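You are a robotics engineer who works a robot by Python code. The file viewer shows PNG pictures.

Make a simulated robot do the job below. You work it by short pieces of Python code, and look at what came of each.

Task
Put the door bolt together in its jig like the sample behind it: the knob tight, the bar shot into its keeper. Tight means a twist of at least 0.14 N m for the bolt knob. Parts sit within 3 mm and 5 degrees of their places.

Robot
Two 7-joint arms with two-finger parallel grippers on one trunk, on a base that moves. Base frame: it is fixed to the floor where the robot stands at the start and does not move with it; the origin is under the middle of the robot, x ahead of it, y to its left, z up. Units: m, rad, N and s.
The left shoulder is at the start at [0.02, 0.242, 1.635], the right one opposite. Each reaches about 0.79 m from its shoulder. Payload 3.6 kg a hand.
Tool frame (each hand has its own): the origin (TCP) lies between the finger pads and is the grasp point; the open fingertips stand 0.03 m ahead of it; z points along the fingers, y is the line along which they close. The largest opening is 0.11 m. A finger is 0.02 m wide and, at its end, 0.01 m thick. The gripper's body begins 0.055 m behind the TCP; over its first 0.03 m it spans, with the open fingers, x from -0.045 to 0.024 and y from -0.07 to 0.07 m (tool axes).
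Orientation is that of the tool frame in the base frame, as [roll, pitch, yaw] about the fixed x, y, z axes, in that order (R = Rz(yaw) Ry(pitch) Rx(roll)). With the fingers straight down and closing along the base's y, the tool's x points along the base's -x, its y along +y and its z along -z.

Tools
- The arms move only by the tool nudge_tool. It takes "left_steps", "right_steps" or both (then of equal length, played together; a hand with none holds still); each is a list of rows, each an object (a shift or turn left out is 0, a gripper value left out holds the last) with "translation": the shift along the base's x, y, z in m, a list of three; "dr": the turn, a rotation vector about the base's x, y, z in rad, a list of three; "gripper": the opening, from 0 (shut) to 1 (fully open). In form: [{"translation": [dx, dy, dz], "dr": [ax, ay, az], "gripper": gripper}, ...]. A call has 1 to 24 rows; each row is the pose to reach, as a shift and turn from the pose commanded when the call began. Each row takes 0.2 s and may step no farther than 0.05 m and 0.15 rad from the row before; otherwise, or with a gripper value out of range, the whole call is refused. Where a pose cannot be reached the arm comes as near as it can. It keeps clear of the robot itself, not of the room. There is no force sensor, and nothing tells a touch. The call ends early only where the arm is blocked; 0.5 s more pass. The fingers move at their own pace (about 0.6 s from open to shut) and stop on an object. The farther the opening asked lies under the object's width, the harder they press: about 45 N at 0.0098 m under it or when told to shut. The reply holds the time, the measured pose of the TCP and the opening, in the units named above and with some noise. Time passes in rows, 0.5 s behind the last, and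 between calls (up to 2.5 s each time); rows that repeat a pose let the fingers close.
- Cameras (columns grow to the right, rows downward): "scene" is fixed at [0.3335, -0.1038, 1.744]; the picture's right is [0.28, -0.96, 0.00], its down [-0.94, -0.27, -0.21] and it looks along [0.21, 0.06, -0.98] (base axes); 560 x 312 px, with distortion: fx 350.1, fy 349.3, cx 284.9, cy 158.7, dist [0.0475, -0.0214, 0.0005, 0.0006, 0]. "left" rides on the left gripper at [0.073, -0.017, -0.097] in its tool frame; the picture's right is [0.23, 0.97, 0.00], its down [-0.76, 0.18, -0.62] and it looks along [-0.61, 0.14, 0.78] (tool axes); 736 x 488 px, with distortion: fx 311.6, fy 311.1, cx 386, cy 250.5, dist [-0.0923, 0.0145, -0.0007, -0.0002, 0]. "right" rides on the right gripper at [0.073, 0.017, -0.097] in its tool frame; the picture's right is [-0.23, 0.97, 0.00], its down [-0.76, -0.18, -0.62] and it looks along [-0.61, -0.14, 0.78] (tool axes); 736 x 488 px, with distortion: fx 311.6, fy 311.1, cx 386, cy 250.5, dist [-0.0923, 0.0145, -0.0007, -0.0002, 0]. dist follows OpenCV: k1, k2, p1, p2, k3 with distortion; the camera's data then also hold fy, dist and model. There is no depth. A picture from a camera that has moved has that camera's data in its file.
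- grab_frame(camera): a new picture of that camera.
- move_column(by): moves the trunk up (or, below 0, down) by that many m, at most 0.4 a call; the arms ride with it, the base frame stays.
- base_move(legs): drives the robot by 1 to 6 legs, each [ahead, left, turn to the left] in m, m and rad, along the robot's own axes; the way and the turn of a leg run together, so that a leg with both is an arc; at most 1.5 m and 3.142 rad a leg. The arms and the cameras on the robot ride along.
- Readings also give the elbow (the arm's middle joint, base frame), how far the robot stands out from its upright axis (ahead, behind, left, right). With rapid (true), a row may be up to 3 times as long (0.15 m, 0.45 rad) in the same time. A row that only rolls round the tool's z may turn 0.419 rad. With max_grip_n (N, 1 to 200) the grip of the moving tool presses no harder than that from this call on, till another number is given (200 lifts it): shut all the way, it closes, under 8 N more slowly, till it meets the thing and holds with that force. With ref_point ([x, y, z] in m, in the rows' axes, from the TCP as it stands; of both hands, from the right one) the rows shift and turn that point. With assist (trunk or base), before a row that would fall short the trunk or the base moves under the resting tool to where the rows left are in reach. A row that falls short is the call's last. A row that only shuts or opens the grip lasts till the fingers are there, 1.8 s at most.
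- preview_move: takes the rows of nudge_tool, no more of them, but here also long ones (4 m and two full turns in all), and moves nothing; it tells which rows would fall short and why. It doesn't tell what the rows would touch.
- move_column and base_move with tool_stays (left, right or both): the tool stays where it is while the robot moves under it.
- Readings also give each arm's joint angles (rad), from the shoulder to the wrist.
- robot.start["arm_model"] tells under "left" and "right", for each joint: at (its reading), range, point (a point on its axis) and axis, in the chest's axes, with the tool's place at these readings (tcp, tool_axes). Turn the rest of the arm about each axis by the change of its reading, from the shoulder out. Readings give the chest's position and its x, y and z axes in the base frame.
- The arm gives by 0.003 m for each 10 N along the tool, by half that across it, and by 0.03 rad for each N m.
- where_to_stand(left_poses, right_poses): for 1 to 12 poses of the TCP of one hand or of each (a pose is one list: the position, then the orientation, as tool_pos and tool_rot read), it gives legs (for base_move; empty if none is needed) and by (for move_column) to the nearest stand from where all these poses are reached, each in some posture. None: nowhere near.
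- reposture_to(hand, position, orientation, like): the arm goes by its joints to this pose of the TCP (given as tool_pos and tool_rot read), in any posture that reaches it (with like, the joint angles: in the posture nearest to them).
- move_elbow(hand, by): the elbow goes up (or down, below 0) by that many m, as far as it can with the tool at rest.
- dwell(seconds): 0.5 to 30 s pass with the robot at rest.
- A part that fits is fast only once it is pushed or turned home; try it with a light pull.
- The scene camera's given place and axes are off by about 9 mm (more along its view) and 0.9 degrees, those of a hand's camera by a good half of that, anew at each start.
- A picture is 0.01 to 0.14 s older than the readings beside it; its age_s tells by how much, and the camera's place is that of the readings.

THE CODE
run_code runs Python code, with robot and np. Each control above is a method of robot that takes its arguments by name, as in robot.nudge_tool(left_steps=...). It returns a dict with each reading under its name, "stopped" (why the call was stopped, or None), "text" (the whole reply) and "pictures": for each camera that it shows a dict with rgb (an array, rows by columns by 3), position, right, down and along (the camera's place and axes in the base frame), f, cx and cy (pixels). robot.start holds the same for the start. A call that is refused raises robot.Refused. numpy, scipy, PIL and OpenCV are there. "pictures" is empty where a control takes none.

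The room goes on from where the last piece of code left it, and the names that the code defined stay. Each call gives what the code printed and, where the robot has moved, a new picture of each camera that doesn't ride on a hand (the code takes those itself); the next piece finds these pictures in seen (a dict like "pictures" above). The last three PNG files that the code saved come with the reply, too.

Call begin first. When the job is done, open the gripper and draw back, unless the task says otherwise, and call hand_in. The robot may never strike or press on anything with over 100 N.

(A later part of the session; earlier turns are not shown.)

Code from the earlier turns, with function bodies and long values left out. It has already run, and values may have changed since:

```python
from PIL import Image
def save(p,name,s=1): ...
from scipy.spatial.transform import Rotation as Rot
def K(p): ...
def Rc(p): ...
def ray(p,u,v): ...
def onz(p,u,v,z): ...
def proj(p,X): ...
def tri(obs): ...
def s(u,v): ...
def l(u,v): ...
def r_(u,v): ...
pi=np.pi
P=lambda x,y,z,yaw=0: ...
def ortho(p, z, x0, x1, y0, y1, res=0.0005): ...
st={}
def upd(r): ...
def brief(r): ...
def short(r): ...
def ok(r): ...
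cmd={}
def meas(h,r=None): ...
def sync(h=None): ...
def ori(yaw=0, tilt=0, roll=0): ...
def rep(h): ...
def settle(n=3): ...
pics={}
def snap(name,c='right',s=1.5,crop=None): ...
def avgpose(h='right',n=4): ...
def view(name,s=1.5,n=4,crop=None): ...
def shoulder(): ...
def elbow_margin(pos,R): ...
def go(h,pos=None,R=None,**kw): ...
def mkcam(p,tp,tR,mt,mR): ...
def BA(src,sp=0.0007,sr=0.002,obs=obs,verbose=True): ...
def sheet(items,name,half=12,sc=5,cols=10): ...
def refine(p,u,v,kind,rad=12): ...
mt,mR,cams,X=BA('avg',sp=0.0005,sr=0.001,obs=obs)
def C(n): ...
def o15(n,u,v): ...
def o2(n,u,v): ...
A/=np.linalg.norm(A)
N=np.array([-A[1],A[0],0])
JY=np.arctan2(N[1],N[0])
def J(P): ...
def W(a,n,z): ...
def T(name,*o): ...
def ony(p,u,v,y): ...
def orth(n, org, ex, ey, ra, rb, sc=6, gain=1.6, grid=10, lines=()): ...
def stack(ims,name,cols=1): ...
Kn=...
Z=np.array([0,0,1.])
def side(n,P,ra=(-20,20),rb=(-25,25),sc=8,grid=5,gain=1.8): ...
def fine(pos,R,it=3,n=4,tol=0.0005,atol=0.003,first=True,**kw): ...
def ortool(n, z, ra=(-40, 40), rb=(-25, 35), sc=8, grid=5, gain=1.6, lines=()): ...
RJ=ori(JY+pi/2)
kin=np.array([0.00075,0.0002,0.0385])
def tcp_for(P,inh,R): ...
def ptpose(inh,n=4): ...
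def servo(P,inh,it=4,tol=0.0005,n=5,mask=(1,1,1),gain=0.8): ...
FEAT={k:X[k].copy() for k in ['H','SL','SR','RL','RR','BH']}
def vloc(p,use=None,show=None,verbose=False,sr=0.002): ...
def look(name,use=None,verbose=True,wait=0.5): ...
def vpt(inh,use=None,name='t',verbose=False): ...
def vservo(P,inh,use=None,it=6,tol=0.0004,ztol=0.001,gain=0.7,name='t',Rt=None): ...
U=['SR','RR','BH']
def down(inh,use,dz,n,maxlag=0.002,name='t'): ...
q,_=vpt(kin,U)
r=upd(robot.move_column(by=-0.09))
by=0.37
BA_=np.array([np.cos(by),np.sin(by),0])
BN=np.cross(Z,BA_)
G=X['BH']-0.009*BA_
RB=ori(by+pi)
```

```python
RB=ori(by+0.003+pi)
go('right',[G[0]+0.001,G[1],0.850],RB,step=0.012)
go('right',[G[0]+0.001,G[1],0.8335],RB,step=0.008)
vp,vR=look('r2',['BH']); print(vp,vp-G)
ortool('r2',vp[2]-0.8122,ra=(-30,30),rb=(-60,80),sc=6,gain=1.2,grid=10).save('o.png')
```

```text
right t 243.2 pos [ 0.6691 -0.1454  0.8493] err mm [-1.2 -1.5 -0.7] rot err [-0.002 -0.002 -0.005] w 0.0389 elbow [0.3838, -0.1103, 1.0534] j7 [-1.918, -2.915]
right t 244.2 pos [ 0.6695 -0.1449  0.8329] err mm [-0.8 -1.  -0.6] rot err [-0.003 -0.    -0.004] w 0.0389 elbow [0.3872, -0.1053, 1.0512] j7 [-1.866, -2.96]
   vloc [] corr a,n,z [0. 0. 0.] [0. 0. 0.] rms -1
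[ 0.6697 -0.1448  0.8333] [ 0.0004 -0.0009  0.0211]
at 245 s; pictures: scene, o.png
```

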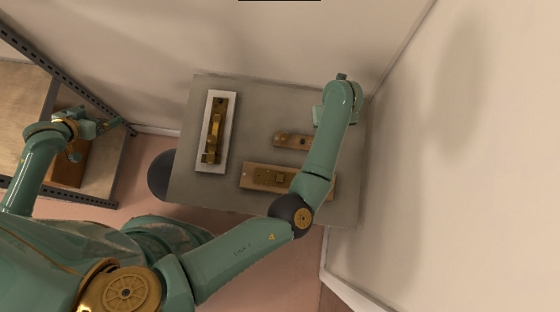

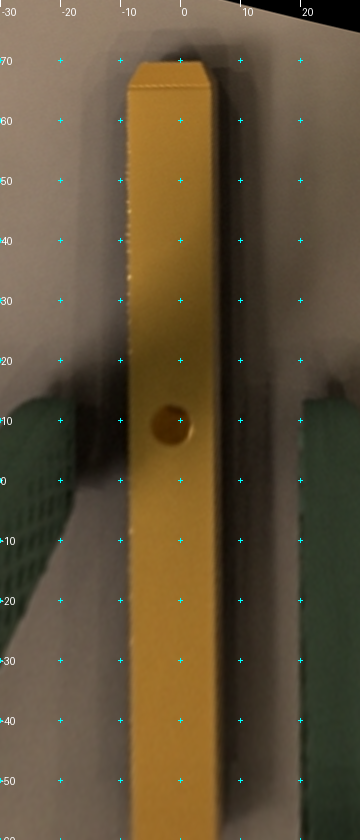

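```python
go('right',cmd['right'][0]+[-0.0005,0.0013,0],quiet=True)
go('right',grip=0.17,hold=1,quiet=True)
go('right',grip=0.0,hold=5,max_grip_n=45)
look('r3',['BH'],verbose=False)
go('right',cmd['right'][0]+[0,0,0.065],step=0.012)
look('r4',['RR','RL'],verbose=False); del FEAT['BH']
stack([ortool(n,0.0211,ra=(-30,30),rb=(-60,80),sc=7,gain=1.2,grid=10) for n in ['r3','r4']],'o.png',2)
```

```text
right t 248.0 pos [ 0.668  -0.1439  0.8341] err mm [-1.8 -1.3  0.6] rot err [-0.    -0.009  0.003] w 0.0138 elbow [0.3798, -0.1093, 1.0478] j7 [-1.861, -2.96]
right t 250.3 pos [ 0.6673 -0.1439  0.8986] err mm [-2.5 -1.3  0.1] rot err [-0.    -0.009  0.003] w 0.0138 elbow [0.3802, -0.1243, 1.0704] j7 [-2.072, -2.796]
at 251 s; pictures: scene, o.png
```

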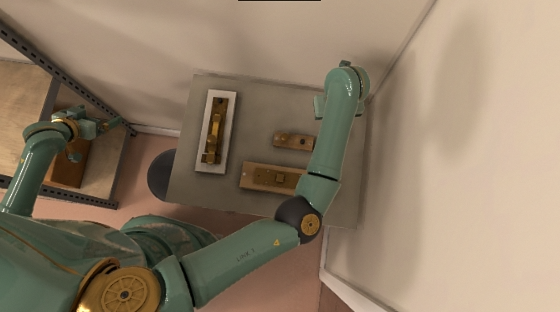

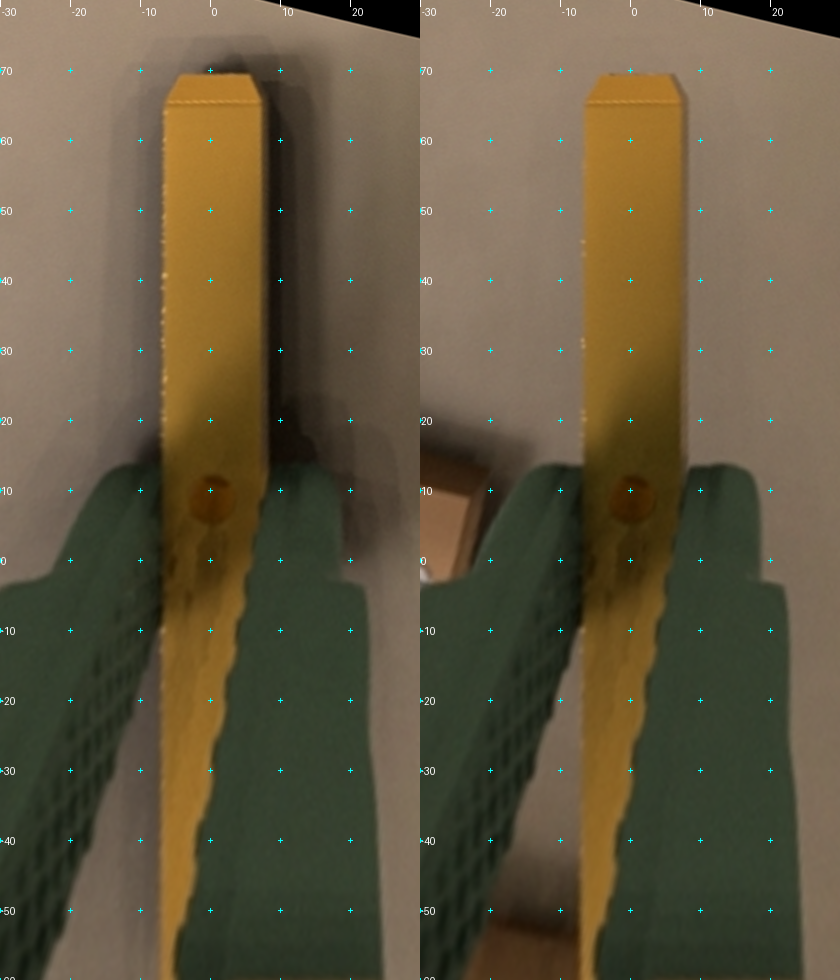

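```python
Rg=pics['r3']['tR']; print((Rg*RB.inv()).as_rotvec(),pics['r3']['tp'],pics['r2']['tp'])
# bar frame in the tool: x along bar to the tip, z up
up_t=Rg.inv().apply(Z); ax_t=np.array([1,0.004,0]); ax_t-=up_t*(ax_t@up_t); ax_t/=np.linalg.norm(ax_t); print(up_t,ax_t)
Rbar_t=Rot.from_matrix(np.c_[ax_t,np.cross(up_t,ax_t),up_t])
Rbar_w=Rot.from_matrix(np.c_[A,N,Z]); RI=Rbar_w*Rbar_t.inv(); print((RI*RJ.inv()).as_rotvec())
hole_b=np.array([0.0088,0.00015,0.0335]); tip_b=hole_b+ax_t*0.0605; rear_b=hole_b-ax_t*0.0795   # points on the bar's underside
go('right',[0.63,-0.07,0.905],ori(2.7))
r=upd(robot.move_column(by=0.09)); short(r); settle(1)
go('right',[0.58,-0.02,0.915],ori(2.0))
r=upd(robot.move_column(by=0.10)); short(r); settle(1)
go('right',[0.50,0.02,0.925],RI)
go('right',tcp_for(W(0.040,0.0003,0.855),tip_b,RI),RI,step=0.015)
look('r5')
save(pics['r5'],'r5.png',1.5)
```

```text
[-0.0004 -0.0088  0.003 ] [ 0.668  -0.1439  0.8341] [ 0.6697 -0.1448  0.8333]
[ 0.008   0.0036 -1.    ] [1.    0.004 0.008]
[-0.0084  0.0024  0.004 ]
right t 253.1 pos [ 0.6288 -0.0717  0.9042] err mm [-1.2 -1.7 -0.8] rot err [-0.004 -0.005 -0.004] w 0.0138 elbow [0.351, -0.1452, 1.0675] j7 [-2.087, -1.62]
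t 254.7 L [0.5233, 0.5312, 0.8376] Lel [0.1142, 0.562, 0.9434] R [0.6301, -0.0696, 0.9926] [3.14, -0.004, -0.442] w 0.0138 Rel [0.3473, -0.1318, 1.1622] out [0.621, 0.316, 0.303, 0.537] chest [0.1259, 0.3302, 1.2576]  
right t 257.5 pos [ 0.5805 -0.0189  0.9138] err mm [ 0.5  1.1 -1.2] rot err [ 0.001 -0.     0.006] w 0.0138 elbow [0.3177, -0.1422, 1.1311] j7 [-1.834, -0.901]
t 259.3 L [0.525, 0.5309, 0.9388] Lel [0.1154, 0.5619, 1.0435] R [0.5817, -0.0193, 1.0141] [-3.14, 0.002, -1.142] w 0.0138 Rel [0.3149, -0.127, 1.2305] out [0.549, 0.316, 0.303, 0.534] chest [0.1063, 0.3307, 1.3586]  
right t 261.9 pos [0.4996 0.0207 0.9255] err mm [-0.4  0.7  0.5] rot err [0.004 0.005 0.005] w 0.0138 elbow [0.2731, -0.1358, 1.1972] j7 [-1.606, -0.553]
right t 263.1 pos [0.4733 0.0316 0.8889] err mm [-0.6  0.5  0.5] rot err [0.004 0.004 0.008] w 0.0138 elbow [0.2619, -0.1323, 1.1823] j7 [-1.513, -0.539]
   vloc ['RL'] corr a,n,z [ 0.25 -0.36 -0.29] [-0.      0.0002 -0.0001] rms 0.01
at 264 s; pictures: scene, r5.png
```

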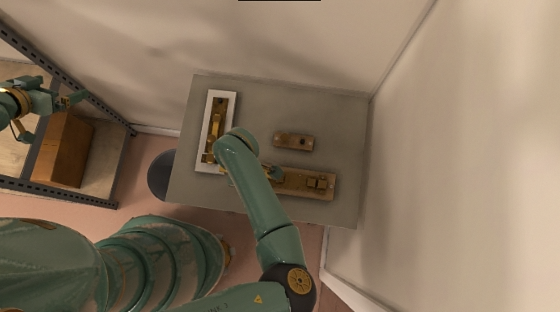

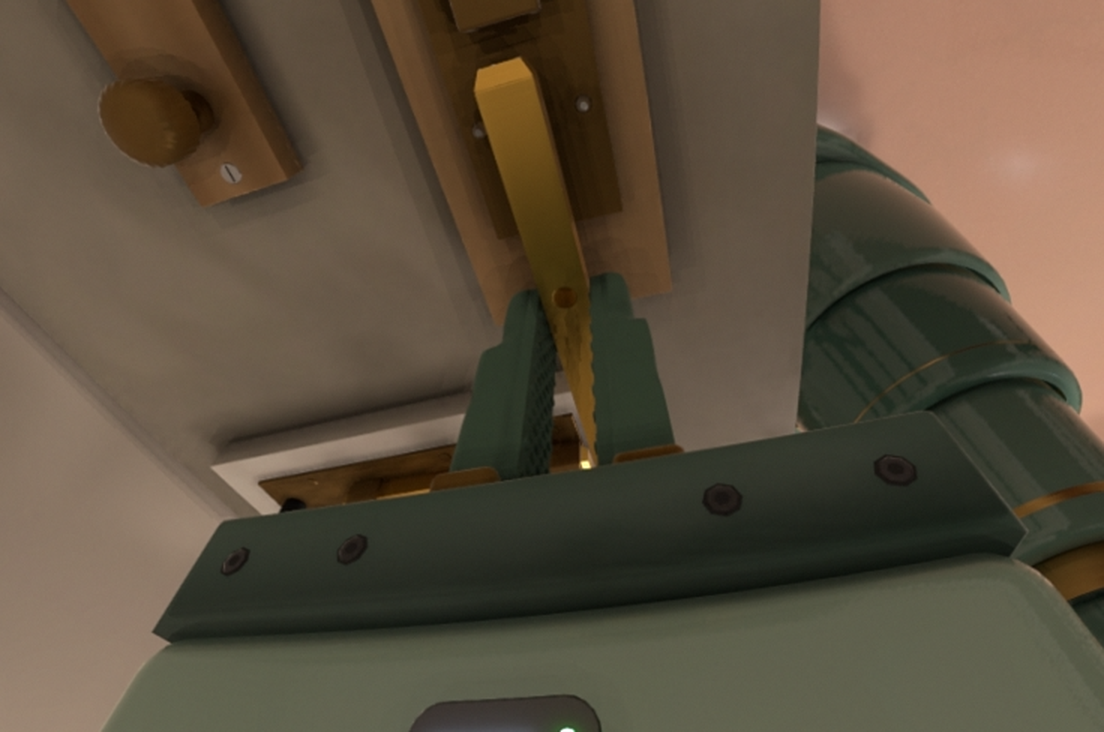

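```python
def barrep(n):
    p=pics[n]; vp,vR=p['vp'],p['vR']
    print(n,p['used'],'tip',np.round(J(vp+vR.apply(tip_b))*1000,2),'hole',np.round(J(vp+vR.apply(hole_b))*1000,2),'rear',np.round(J(vp+vR.apply(rear_b))*1000,2),'| cmd tip',np.round(J(cmd['right'][0]+cmd['right'][1].apply(tip_b))*1000,2),'w',st['right_gripper_width'])
go('right',tcp_for(W(0.043,0.0003,0.836),tip_b,RI),Rot.from_rotvec([-0.002,-0.002,-0.005])*RI,step=0.008)
look('r6'); barrep('r6')
stack([orth('r6',W(0,0,z),A,N,(-55,65),(-40,40),sc=7,grid=5) for z in (0.833,0.8483)],'o.png',1)
```

```text
right t 264.5 pos [0.474  0.0287 0.8678] err mm [-0.3  0.6 -1.6] rot err [-0.003  0.005  0.001] w 0.0138 elbow [0.2595, -0.1256, 1.1747] j7 [-1.468, -0.572]
   vloc ['RL'] corr a,n,z [-0.36  0.65  0.59] [ 0.     -0.0003  0.0002] rms 0.02
r6 ['RL'] tip [ 42.14   0.26 835.44] hole [-18.36   0.48 835.2 ] rear [-97.86   0.79 834.87] | cmd tip [ 43.07   0.01 836.16] w 0.0138
at 265 s; pictures: scene, o.png
```

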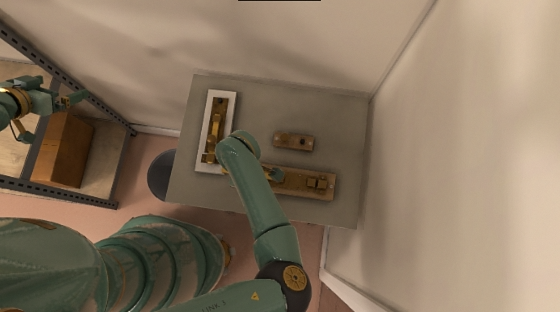

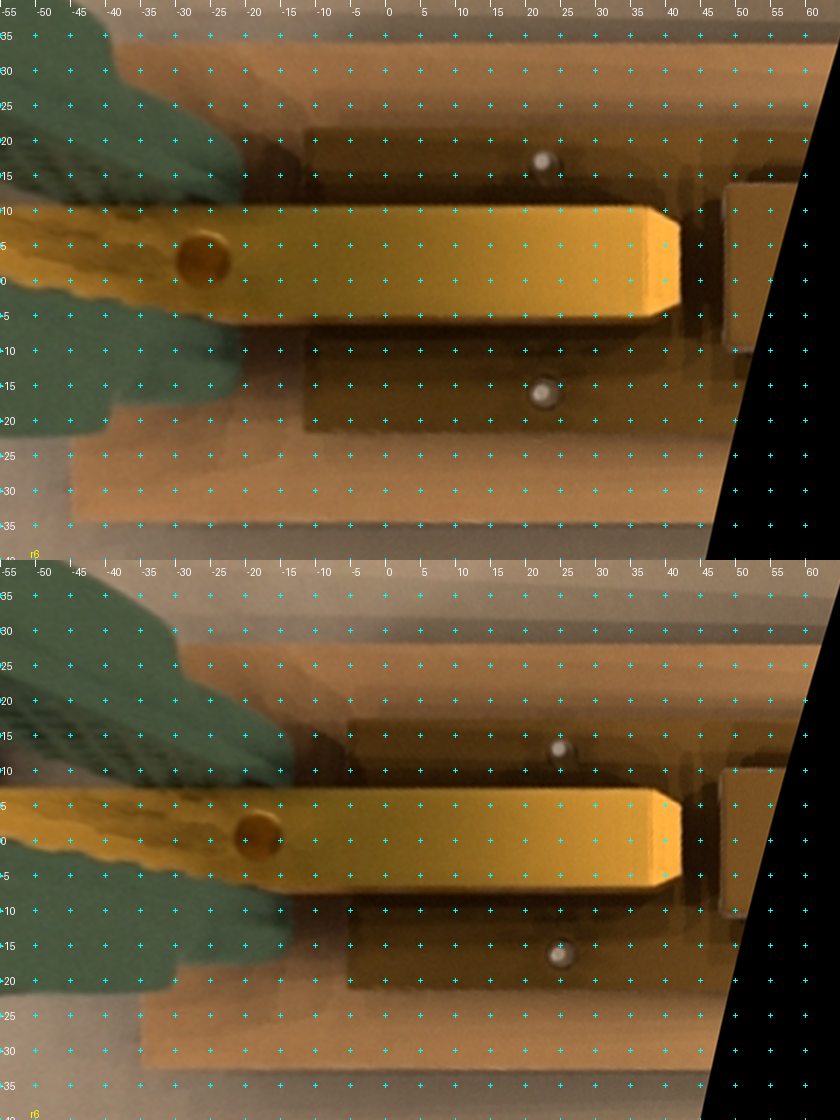

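```python
go('right',cmd['right'][0]+[0,0,-0.0023]-N*0.0004,quiet=True); look('r7',verbose=False); barrep('r7')
def slide(inh,da,n,maxlag=0.0025,name='r7',use=None,rep_=barrep):
    q0,_=vpt(inh,use,name); c0=cmd['right'][0].copy()
    for i in range(n):
        go('right',cmd['right'][0]+A*da,quiet=True,step=0.004)
        q,vR=vpt(inh,use,name); lag=((cmd['right'][0]-c0)-(q-q0))@A
        print('lag %.1f'%(lag*1000),end=' '); rep_(name)
        if abs(lag)>maxlag: return False
    return True
okk=slide(tip_b,0.003,6)
orth('r7',W(0,0,0.845),A,N,(-35,85),(-30,30),sc=8,grid=5).save('o.png')
```

```text
r7 ['RL'] tip [ 42.89  -0.1  832.95] hole [-17.61   0.12 832.7 ] rear [-97.11   0.43 832.37] | cmd tip [ 43.07  -0.39 833.86] w 0.0138
lag -0.6 r7 ['RL'] tip [ 46.5   -0.18 832.58] hole [-14.   -0.  832.4] rear [-93.5    0.24 832.17] | cmd tip [ 46.07  -0.39 833.86] w 0.0138
lag -0.9 r7 ['RL'] tip [ 49.79  -0.53 832.59] hole [-10.71  -0.35 832.41] rear [-90.21  -0.12 832.16] | cmd tip [ 49.07  -0.39 833.86] w 0.0138
lag -1.1 r7 ['RL'] tip [ 52.98  -0.46 833.41] hole [ -7.52  -0.26 833.22] rear [-87.02  -0.   832.97] | cmd tip [ 52.07  -0.39 833.86] w 0.0138
lag -1.5 r7 ['RL'] tip [ 56.42  -0.75 833.81] hole [ -4.07  -0.6  833.68] rear [-83.57  -0.41 833.51] | cmd tip [ 55.07  -0.39 833.86] w 0.0138
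lag -1.1 r7 ['RL'] tip [ 59.    -0.43 833.21] hole [ -1.49  -0.13 833.09] rear [-80.99   0.26 832.93] | cmd tip [ 58.07  -0.39 833.86] w 0.0138
lag -5.4 r7 ['H', 'RL'] tip [ 66.36   0.41 832.5 ] hole [  5.89  -1.31 832.36] rear [-73.58  -3.58 832.18] | cmd tip [ 61.07  -0.39 833.86] w 0.0138
at 273 s; pictures: scene, o.png
```

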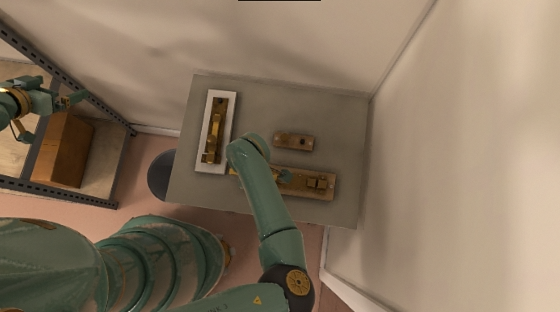

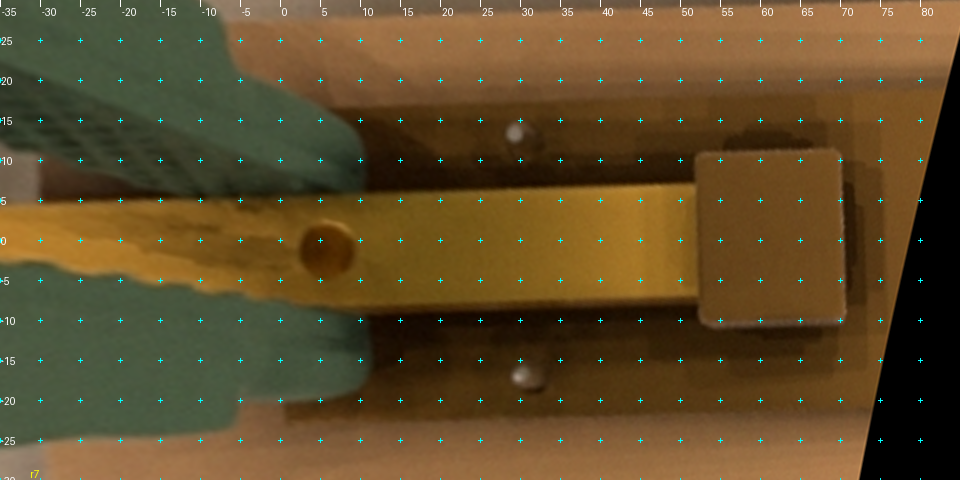

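```python
UR=['RL','RR']
okk=slide(tip_b,0.0045,4,use=UR)
orth('r7',W(0,0,0.845),A,N,(-15,105),(-30,30),sc=8,grid=5).save('o.png')
```

```text
lag -1.1 r7 ['RL'] tip [ 68.19  -0.75 834.19] hole [  7.69  -0.51 834.2 ] rear [-71.81  -0.2  834.21] | cmd tip [ 65.57  -0.39 833.86] w 0.0138
lag -1.1 r7 ['RL'] tip [ 72.65  -0.94 834.45] hole [ 12.15  -0.86 834.5 ] rear [-67.35  -0.76 834.57] | cmd tip [ 70.07  -0.39 833.86] w 0.0138
lag 1.3 r7 ['RL'] tip [ 74.78   0.42 832.78] hole [ 14.28   0.55 832.72] rear [-65.22   0.71 832.64] | cmd tip [ 74.57  -0.39 833.86] w 0.0138
lag 0.8 r7 ['RL'] tip [ 79.84   0.37 832.67] hole [ 19.34   0.5  832.55] rear [-60.16   0.66 832.38] | cmd tip [ 79.07  -0.39 833.86] w 0.0138
at 278 s; pictures: scene, o.png
```

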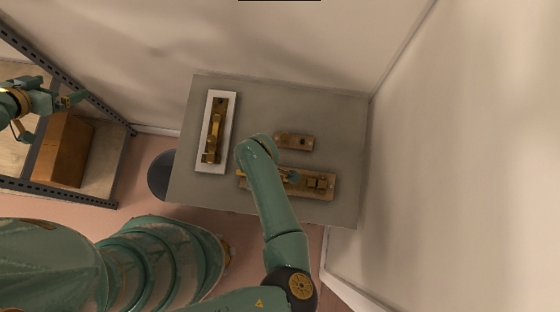

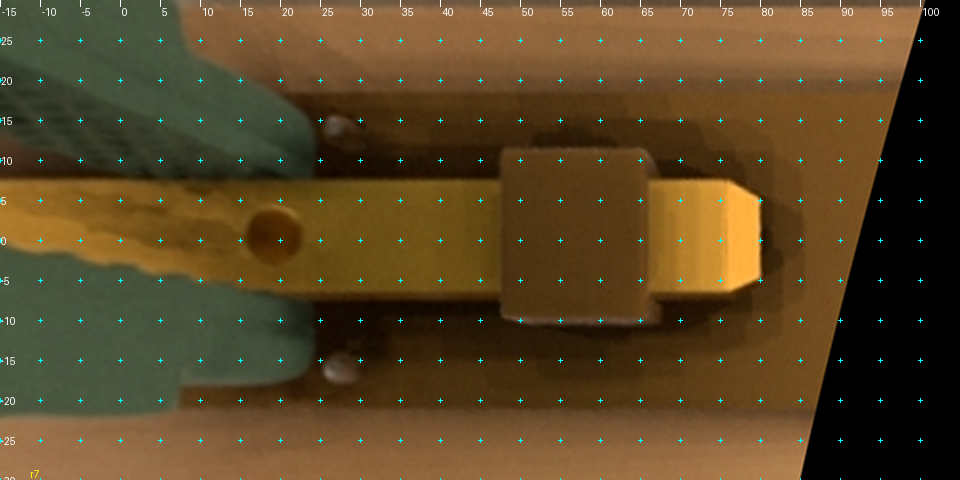

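```python
go('right',grip=0.26,hold=3,quiet=True)
go('right',cmd['right'][0]+[0,0,0.0028],quiet=True)
go('right',cmd['right'][0]-A*0.060,step=0.012)
look('r8',UR)
stack([orth('r8',W(0,0,0.845),A,N,(-75,45),(-30,30),sc=8,grid=5)],'o.png')
print(J(pics['r8']['vp']))
```

```text
right t 281.3 pos [0.4708 0.053  0.8703] err mm [0.4 1.2 0.4] rot err [-0.001  0.005  0.003] w 0.0285 elbow [0.2642, -0.1212, 1.1675] j7 [-1.506, -0.503]
   vloc ['RL'] corr a,n,z [2.09 0.23 0.35] [-0.0003 -0.0002 -0.0004] rms 0.03
[-0.0494  0.0007  0.8704]
at 282 s; pictures: scene, o.png
```

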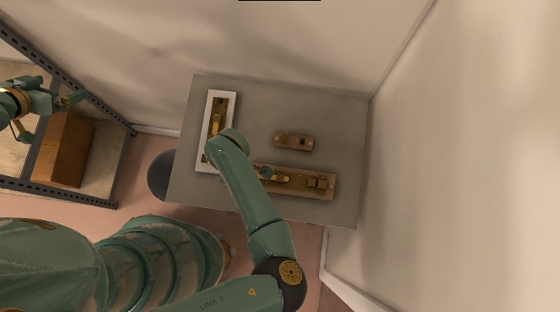

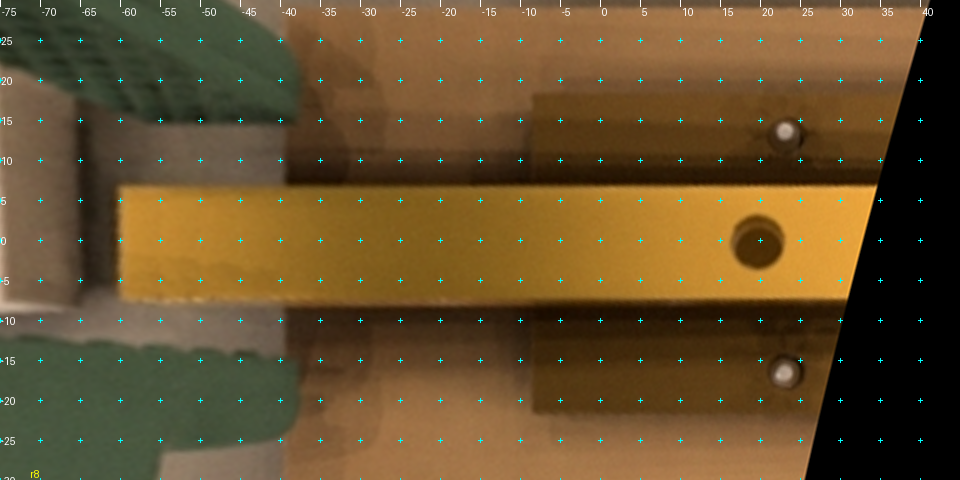

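```python
go('right',cmd['right'][0]+[0,0,-0.0008]-N*0.0007,quiet=True)
go('right',grip=0.16,hold=1,quiet=True)
go('right',grip=0.0,hold=5,max_grip_n=25)
vp,vR=look('r9',UR)
hole_b=vR.inv().apply(W(0.0196,-0.0001,0.833)-vp); ax_t=vR.inv().apply(A); tip_b=hole_b+ax_t*0.0605; rear_b=hole_b-ax_t*0.0795
okk=slide(tip_b,0.011,4,use=UR,maxlag=0.003)
stack([ortool('r9',0.0245,ra=(-25,25),rb=(-20,80),sc=7),ortool('r7',0.0245,ra=(-25,25),rb=(-20,80),sc=7)],'o2.png',2)
orth('r7',W(0,0,0.845),A,N,(-35,85),(-30,30),sc=8,grid=5).save('o.png')
```

```text
right t 284.8 pos [0.4714 0.0506 0.8702] err mm [ 1.7 -1.1  1.1] rot err [-0.     0.003  0.002] w 0.0136 elbow [0.2624, -0.1177, 1.1669] j7 [-1.501, -0.506]
   vloc ['RL'] corr a,n,z [-0.06 -0.69 -0.59] [ 0.0001  0.0003 -0.0001] rms 0.02
lag 0.7 r7 ['RL'] tip [ 90.39  -0.51 832.67] hole [ 29.9   -0.76 832.84] rear [-49.6   -1.09 833.07] | cmd tip [ 89.85  -1.03 832.57] w 0.0136
lag 0.5 r7 ['RL'] tip [101.61  -0.83 832.89] hole [ 41.11  -0.94 832.95] rear [-38.39  -1.09 833.02] | cmd tip [100.85  -1.03 832.57] w 0.0136
lag -0.1 r7 ['RL'] tip [113.25  -0.65 832.51] hole [ 52.75  -0.78 832.56] rear [-26.75  -0.96 832.62] | cmd tip [111.85  -1.03 832.57] w 0.0136
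lag -0.2 r7 ['RL'] tip [124.31  -0.12 832.57] hole [ 63.81  -0.12 832.8 ] rear [-15.69  -0.12 833.1 ] | cmd tip [122.85  -1.03 832.57] w 0.0136
at 292 s; pictures: scene, o2.png, o.png
```

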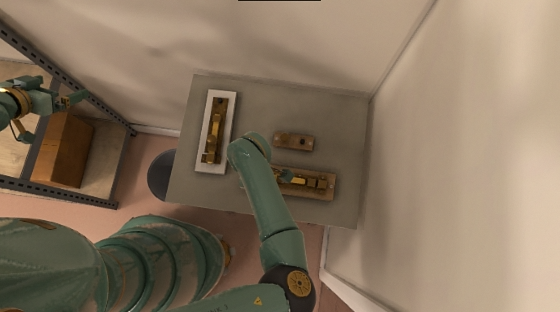

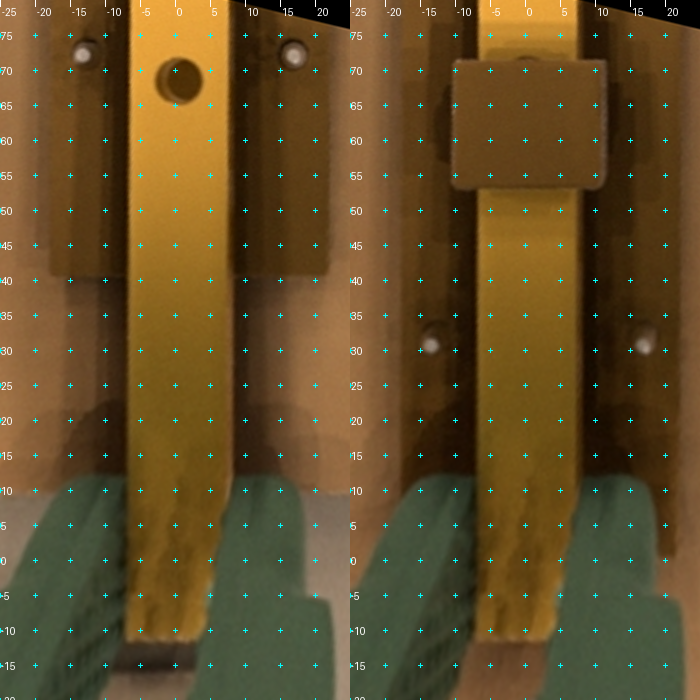

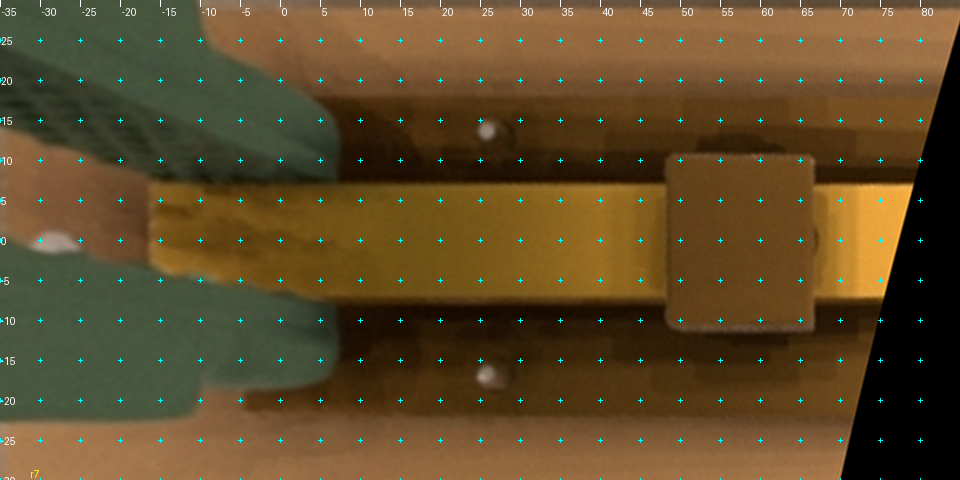

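```python
okk=slide(tip_b,0.003,4,use=UR,maxlag=0.003)
if okk: okk=slide(tip_b,0.005,4,use=UR,maxlag=0.003)
stack([ortool('r9',0.0245,ra=(-25,25),rb=(-20,80),sc=7),ortool('r7',0.0245,ra=(-25,25),rb=(-20,80),sc=7)],'o2.png',2)
```

```text
lag 0.8 r7 ['RL'] tip [126.32  -0.1  831.91] hole [ 65.82  -0.11 832.08] rear [-13.68  -0.12 832.31] | cmd tip [125.85  -1.03 832.57] w 0.0136
lag 0.2 r7 ['RL'] tip [129.92  -1.61 833.06] hole [ 69.42  -1.61 833.23] rear [-10.08  -1.61 833.46] | cmd tip [128.85  -1.03 832.57] w 0.0136
lag 0.2 r7 ['RL'] tip [132.97  -1.41 832.63] hole [ 72.47  -1.43 832.81] rear [ -7.03  -1.45 833.04] | cmd tip [131.85  -1.03 832.57] w 0.0136
lag 0.9 r7 ['RL'] tip [135.26  -0.88 832.23] hole [ 74.76  -1.01 832.4 ] rear [ -4.74  -1.17 832.62] | cmd tip [134.85  -1.03 832.57] w 0.0136
lag 0.5 r7 ['RL'] tip [139.77  -0.68 831.77] hole [ 79.27  -0.82 831.95] rear [ -0.23  -1.   832.17] | cmd tip [139.85  -1.03 832.57] w 0.0136
lag 1.5 r7 ['RL'] tip [143.81  -0.76 832.33] hole [ 83.32  -1.   832.68] rear [  3.82  -1.32 833.15] | cmd tip [144.85  -1.03 832.57] w 0.0136
lag 0.8 r7 ['RL'] tip [149.52  -0.75 832.43] hole [ 89.03  -1.   832.78] rear [  9.53  -1.33 833.25] | cmd tip [149.85  -1.03 832.57] w 0.0136
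lag 1.8 r7 ['RL'] tip [153.48  -0.56 832.09] hole [ 92.98  -0.69 832.44] rear [ 13.49  -0.87 832.91] | cmd tip [154.85  -1.03 832.57] w 0.0136
at 301 s; pictures: scene, o2.png
```

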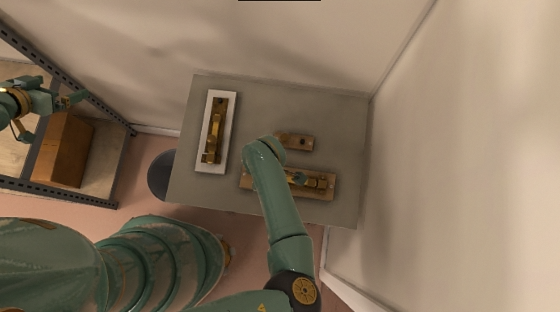

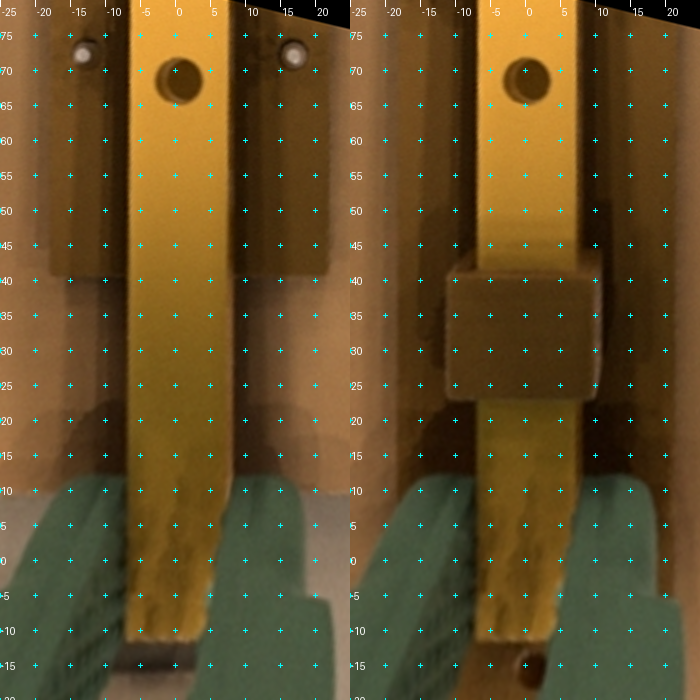

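```python
go('right',grip=0.26,hold=3,quiet=True)
go('right',cmd['right'][0]+[0,0,0.04],step=0.012,quiet=True)
go('right',[0.50,-0.085,0.91],ori(JY),grip=0.8)
look('s1'); save(pics['s1'],'s1.png',1.5)
orth('s1',W(0,0,0.845),A,N,(-20,200),(-32,32),sc=6).save('o.png')
```

```text
right t 307.4 pos [ 0.499  -0.0871  0.9112] err mm [-1.  -2.1  1.2] rot err [ 0.001  0.001 -0.001] w 0.0879 elbow [0.2437, -0.1604, 1.2114] j7 [-1.442, 0.654]
   vloc ['H', 'SL', 'SR', 'RL', 'RR'] corr a,n,z [-0.55  0.33  0.05] [ 0.      0.0007 -0.0015] rms 0.16
at 308 s; pictures: scene, s1.png, o.png
```

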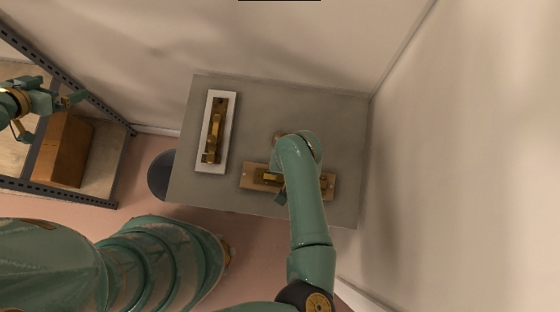

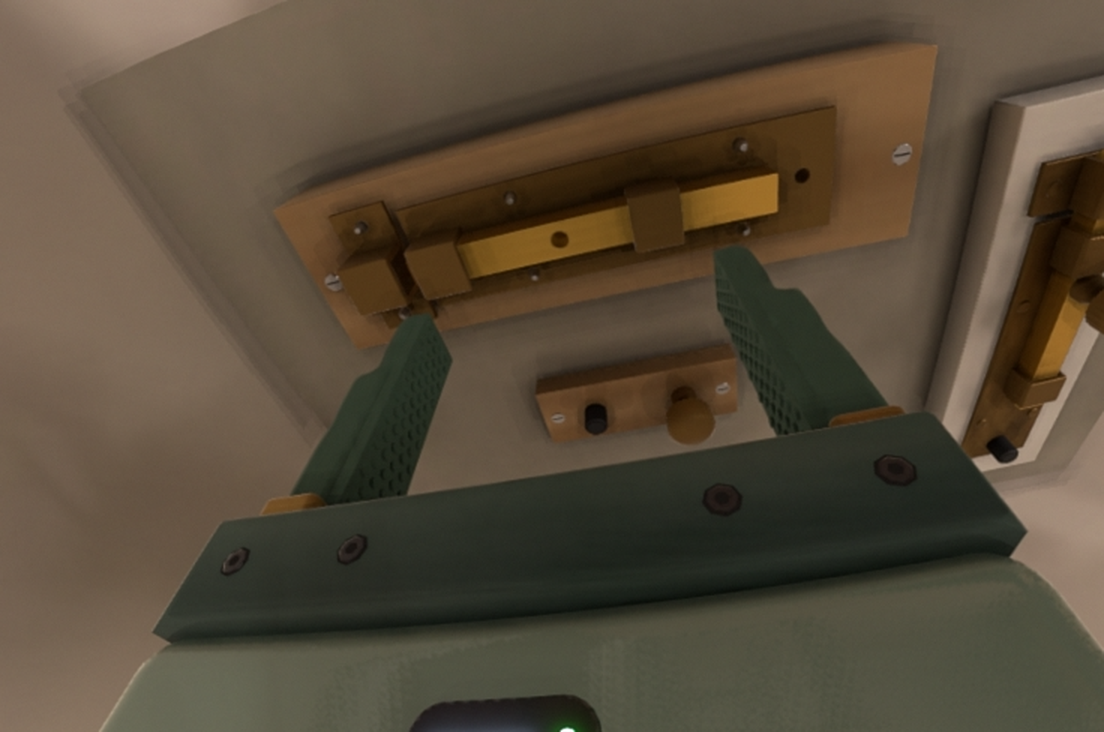

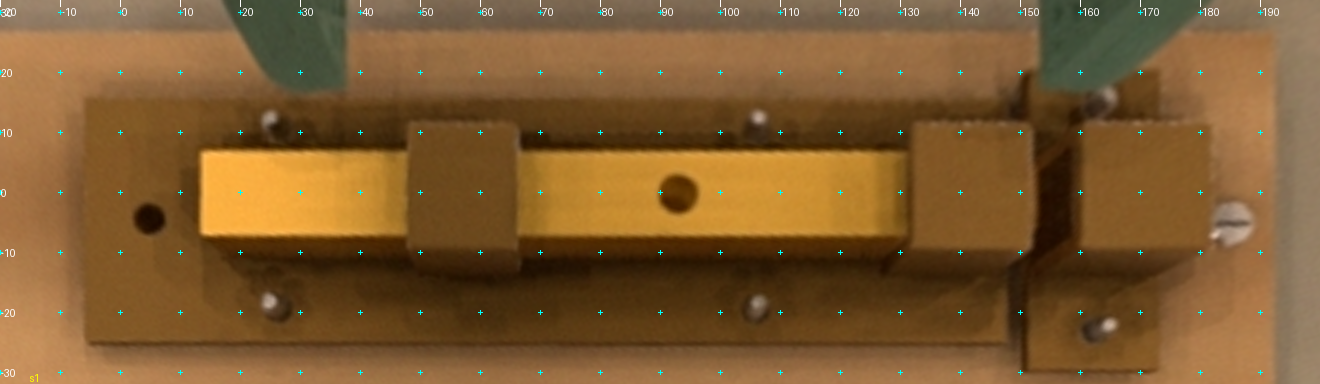

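```python
HB=W(0.0930,-0.0001,0.845)
go('right',[0.56,-0.05,0.92],ori(1.7),quiet=True)
RK=ori(JY+pi)
go('right',[Kn[0],Kn[1],0.885],RK,grip=0.45)
vp,vR=look('n1',UR); print(vp,(vR*RK.inv()).as_rotvec())
save(pics['n1'],'n1.png',1.5)
orth('n1',np.r_[Kn[:2],0.8345],A,N,(-30,30),(-25,25),sc=10,grid=5).save('o.png')
```

```text
right t 315.1 pos [ 0.5979 -0.0367  0.8859] err mm [-1.  -2.7  0.9] rot err [0.    0.003 0.003] w 0.05 elbow [0.3299, -0.07, 1.1841] j7 [-1.477, -2.644]
   vloc ['RL', 'RR'] corr a,n,z [-0.42  0.39 -0.42] [ 0.0001 -0.0001 -0.    ] rms 0.01
[ 0.5981 -0.0362  0.8855] [0.0006 0.001  0.0012]
at 316 s; pictures: scene, n1.png, o.png
```

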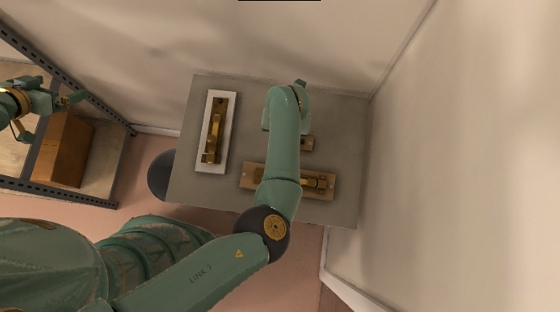

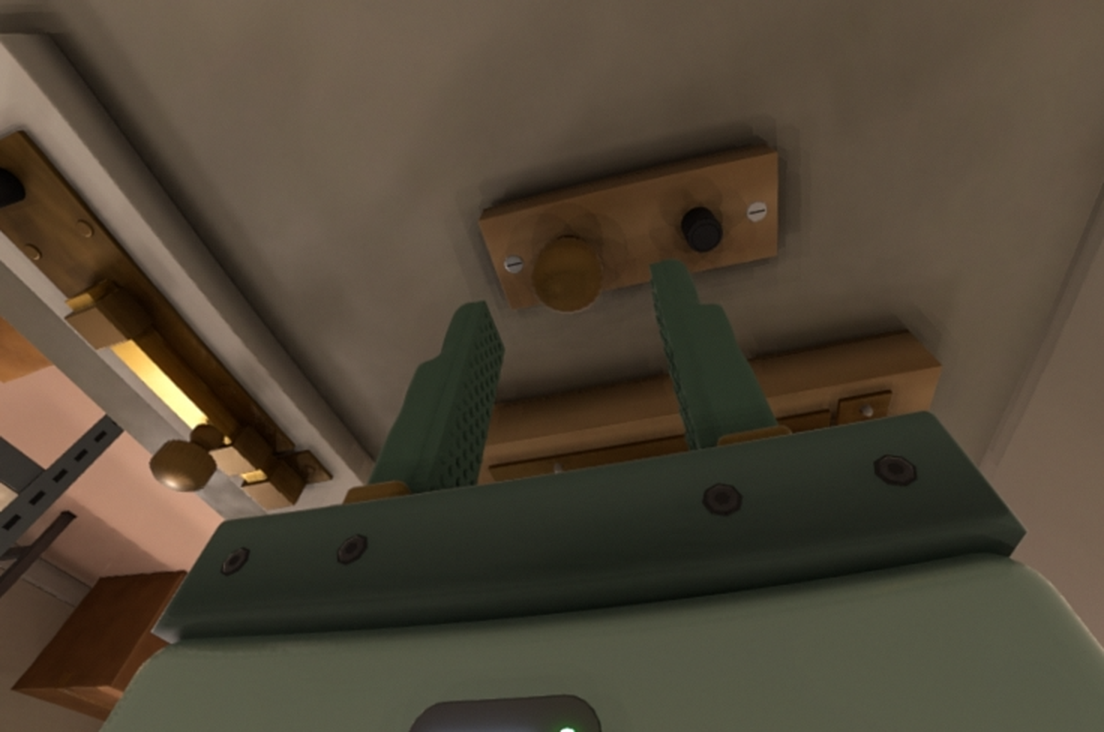

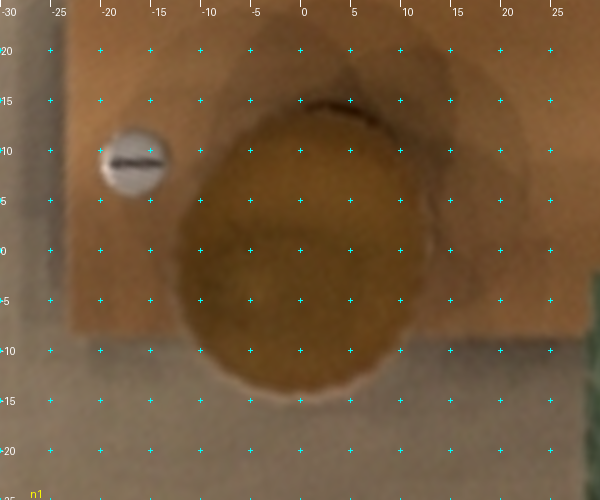

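```python
KN0=W(0.0532,0.1151,0.8345)
kn_in=np.array([0,0,0.0205])
go('right',KN0+[0.0005,0.001,0.0215],RK,step=0.01,quiet=True)
q,vR=vservo(KN0,kn_in,UR,name='n2',Rt=RK,tol=0.0003)
ortool('n2',0.0205,ra=(-30,30),rb=(-25,30),sc=12).save('o.png')
```

```text
pt J [ 54.4  116.34 834.73] cmd [ 52.28 115.74 835.5 ] ['RL', 'RR'] 0.03 [ 0.0015  0.0013 -0.0007]
  pt J [ 53.18 115.08 834.47] cmd [ 51.44 114.87 835.34] ['RL', 'RR'] 0.03 [ 0.0013  0.0012 -0.0011]
at 318 s; pictures: scene, o.png
```

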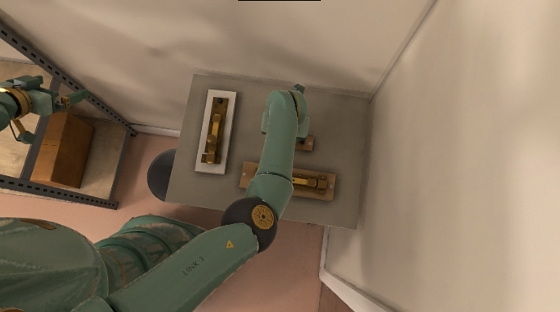

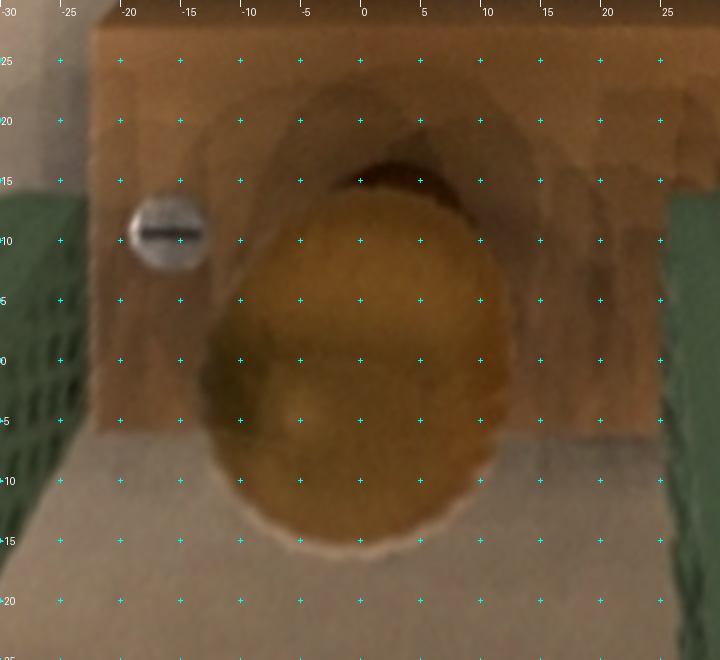

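```python
go('right',grip=0.27,hold=1,quiet=True)
go('right',grip=0.0,hold=5,max_grip_n=20)
q,vRg=vpt(kn_in,UR,'n3'); print(J(q)*1000,(vRg*RK.inv()).as_rotvec()); vpg=pics['n3']['vp']
q0=q.copy();c0=cmd['right'][0].copy()
for i in range(4):
    go('right',cmd['right'][0]+[0,0,0.003],quiet=True); q,_=vpt(kn_in,UR,'n4'); lag=(cmd['right'][0]-c0)[2]-(q-q0)[2]; print(np.round(J(q)*1000,2),round(lag*1000,1),st['right_gripper_width'])
    if lag>0.0025: break
stack([ortool(n,0.0205,ra=(-30,30),rb=(-25,30),sc=10) for n in ['n3','n4']],'o.png',2)
```

```text
right t 321.2 pos [ 0.5989 -0.0339  0.8559] err mm [ 0.2 -1.3  0.1] rot err [-0.007  0.002  0.001] w 0.0241 elbow [0.3405, -0.0466, 1.1736] j7 [-1.382, -2.742]
[ 52.6291 115.5046 834.9491] [-0.0068  0.002   0.0014]
[ 52.07 114.83 838.11] -0.2 0.0241
[ 52.65 114.55 839.41] 1.5 0.0241
[ 51.6  115.22 843.26] 0.7 0.0241
[ 51.32 114.85 846.78] 0.2 0.0241
at 326 s; pictures: scene, o.png
```

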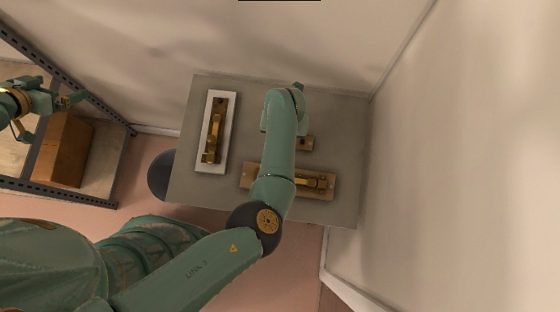

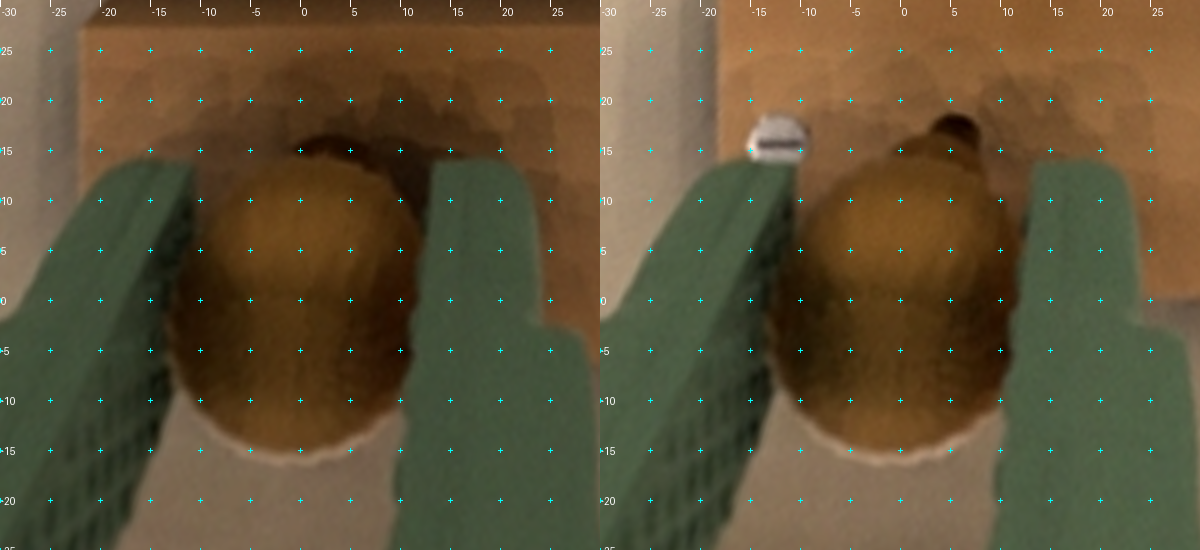

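```python
go('right',cmd['right'][0]+[0,0,0.05],step=0.012,quiet=True)
look('n5',UR,verbose=False)
ax_k=vRg.inv().apply(-Z); head_in=np.array([0,0,0.0195]); col_in=head_in+ax_k*0.022; print(ax_k,col_in)
RK2=RK
go('right',tcp_for(HB+[0,0,0.028],col_in,RK2),RK2,step=0.015)
look('n6',['H','SL','SR','RL','RR'])
save(pics['n6'],'n6.png',1.5)
stack([ortool(n,0.0205,ra=(-30,30),rb=(-25,30),sc=10) for n in ['n5','n6']],'o.png',2)
```

```text
[ 0.0029 -0.0065  1.    ] [ 0.0001 -0.0001  0.0415]
right t 330.1 pos [ 0.4907 -0.092   0.9149] err mm [-0.2 -1.6  0.4] rot err [-0.001  0.002  0.001] w 0.0241 elbow [0.2364, -0.1702, 1.2194] j7 [-1.424, -2.477]
   vloc ['H', 'SL', 'SR'] corr a,n,z [-1.11 -0.74 -0.38] [-0.0005  0.0001  0.0001] rms 0.24
at 331 s; pictures: scene, n6.png, o.png
```

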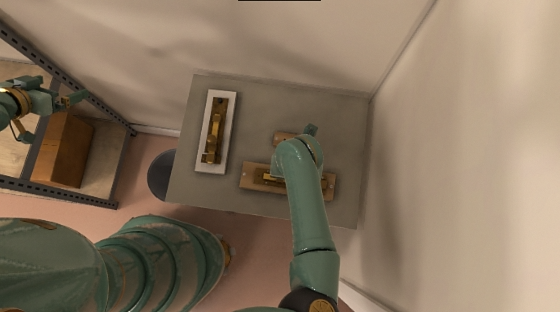

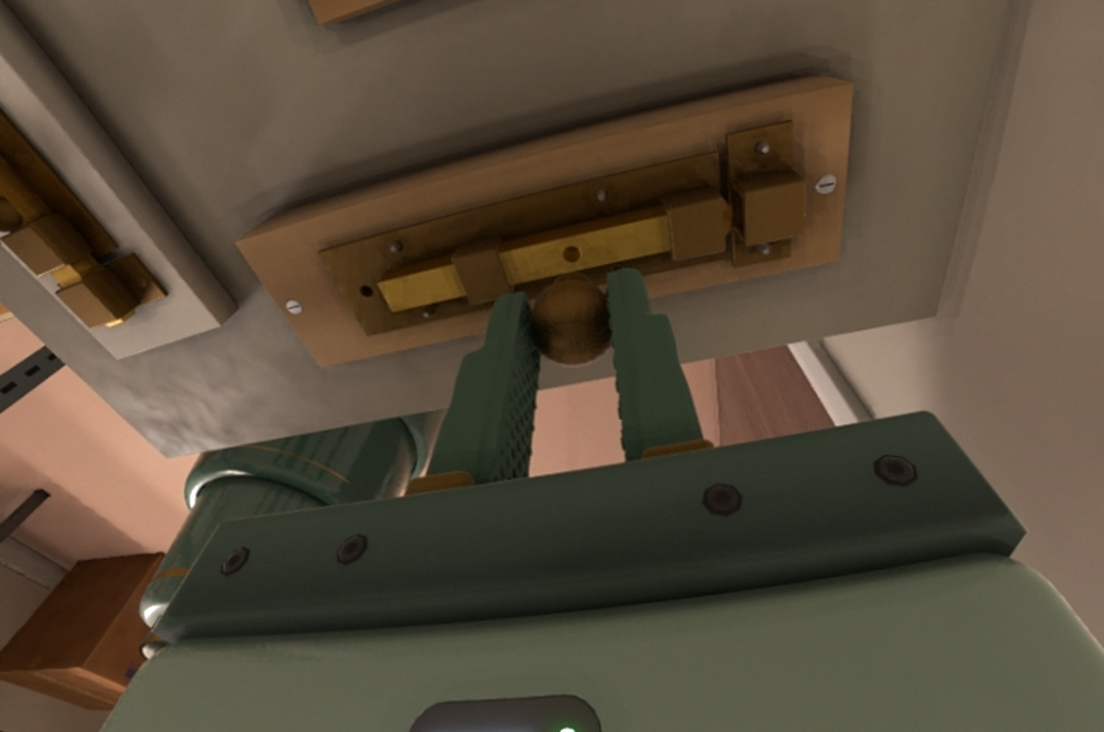

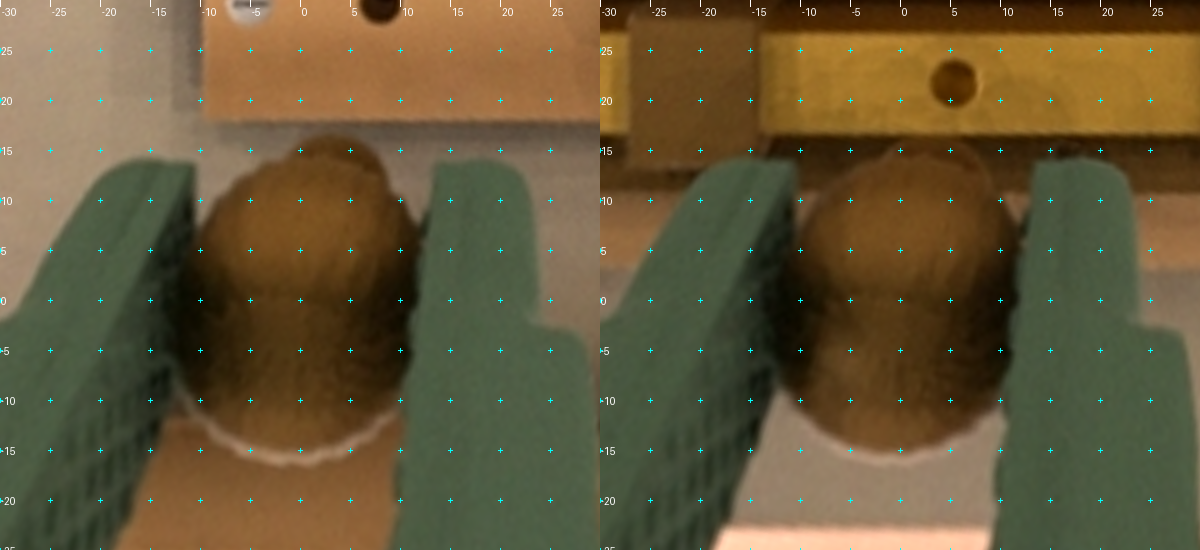

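```python
UJ=['H','SL','SR']
def holepos(n):
    c=C(n); u,v=proj(c,HB)[0]; u,v,ok_=refine(pics[n],u,v,'dark',10); return onz(c,u,v,0.845),ok_
print(J(holepos('n6')[0])*1000,J(holepos('s1')[0])*1000)
go('right',cmd['right'][0]+[0,0,-0.012],step=0.006,quiet=True)
q,vR=vservo(HB+[0,0,0.016],col_in,UJ,name='n7',Rt=RK,tol=0.0003)
print(J(holepos('n7')[0])*1000)
orth('n7',W(0,0,0.845),A,N,(60,130),(-25,25),sc=12,grid=5).save('o.png')
```

```text
[ 93.107   -0.2398 845.    ] [ 92.9476  -0.3431 845.    ]
  pt J [ 94.29  -0.63 860.89] cmd [ 93.   -0.1 861. ] ['H', 'SL', 'SR'] 0.25 [-0.0021  0.0038  0.0017]
  pt J [ 93.58  -0.55 861.33] cmd [ 92.1    0.27 861.08] ['H', 'SL', 'SR'] 0.22 [-0.002   0.0039  0.0015]
  pt J [ 92.47   0.65 861.75] cmd [ 91.69   0.58 860.85] ['H', 'SL', 'SR'] 0.2 [-0.002   0.0037  0.0019]
  pt J [ 91.86  -0.39 861.01] cmd [ 92.06   0.05 860.32] ['H', 'SL', 'SR'] 0.22 [-0.002   0.0036  0.0017]
  pt J [ 92.95  -1.07 861.17] cmd [ 92.86   0.25 860.32] ['H', 'SL', 'SR'] 0.24 [-0.0021  0.0037  0.0013]
  pt J [ 92.92   0.25 861.52] cmd [ 92.9    0.93 860.2 ] ['H', 'SL', 'SR'] 0.28 [-0.0017  0.0037  0.0019]
[ 93.   -0.1 845. ]
at 337 s; pictures: scene, o.png
```

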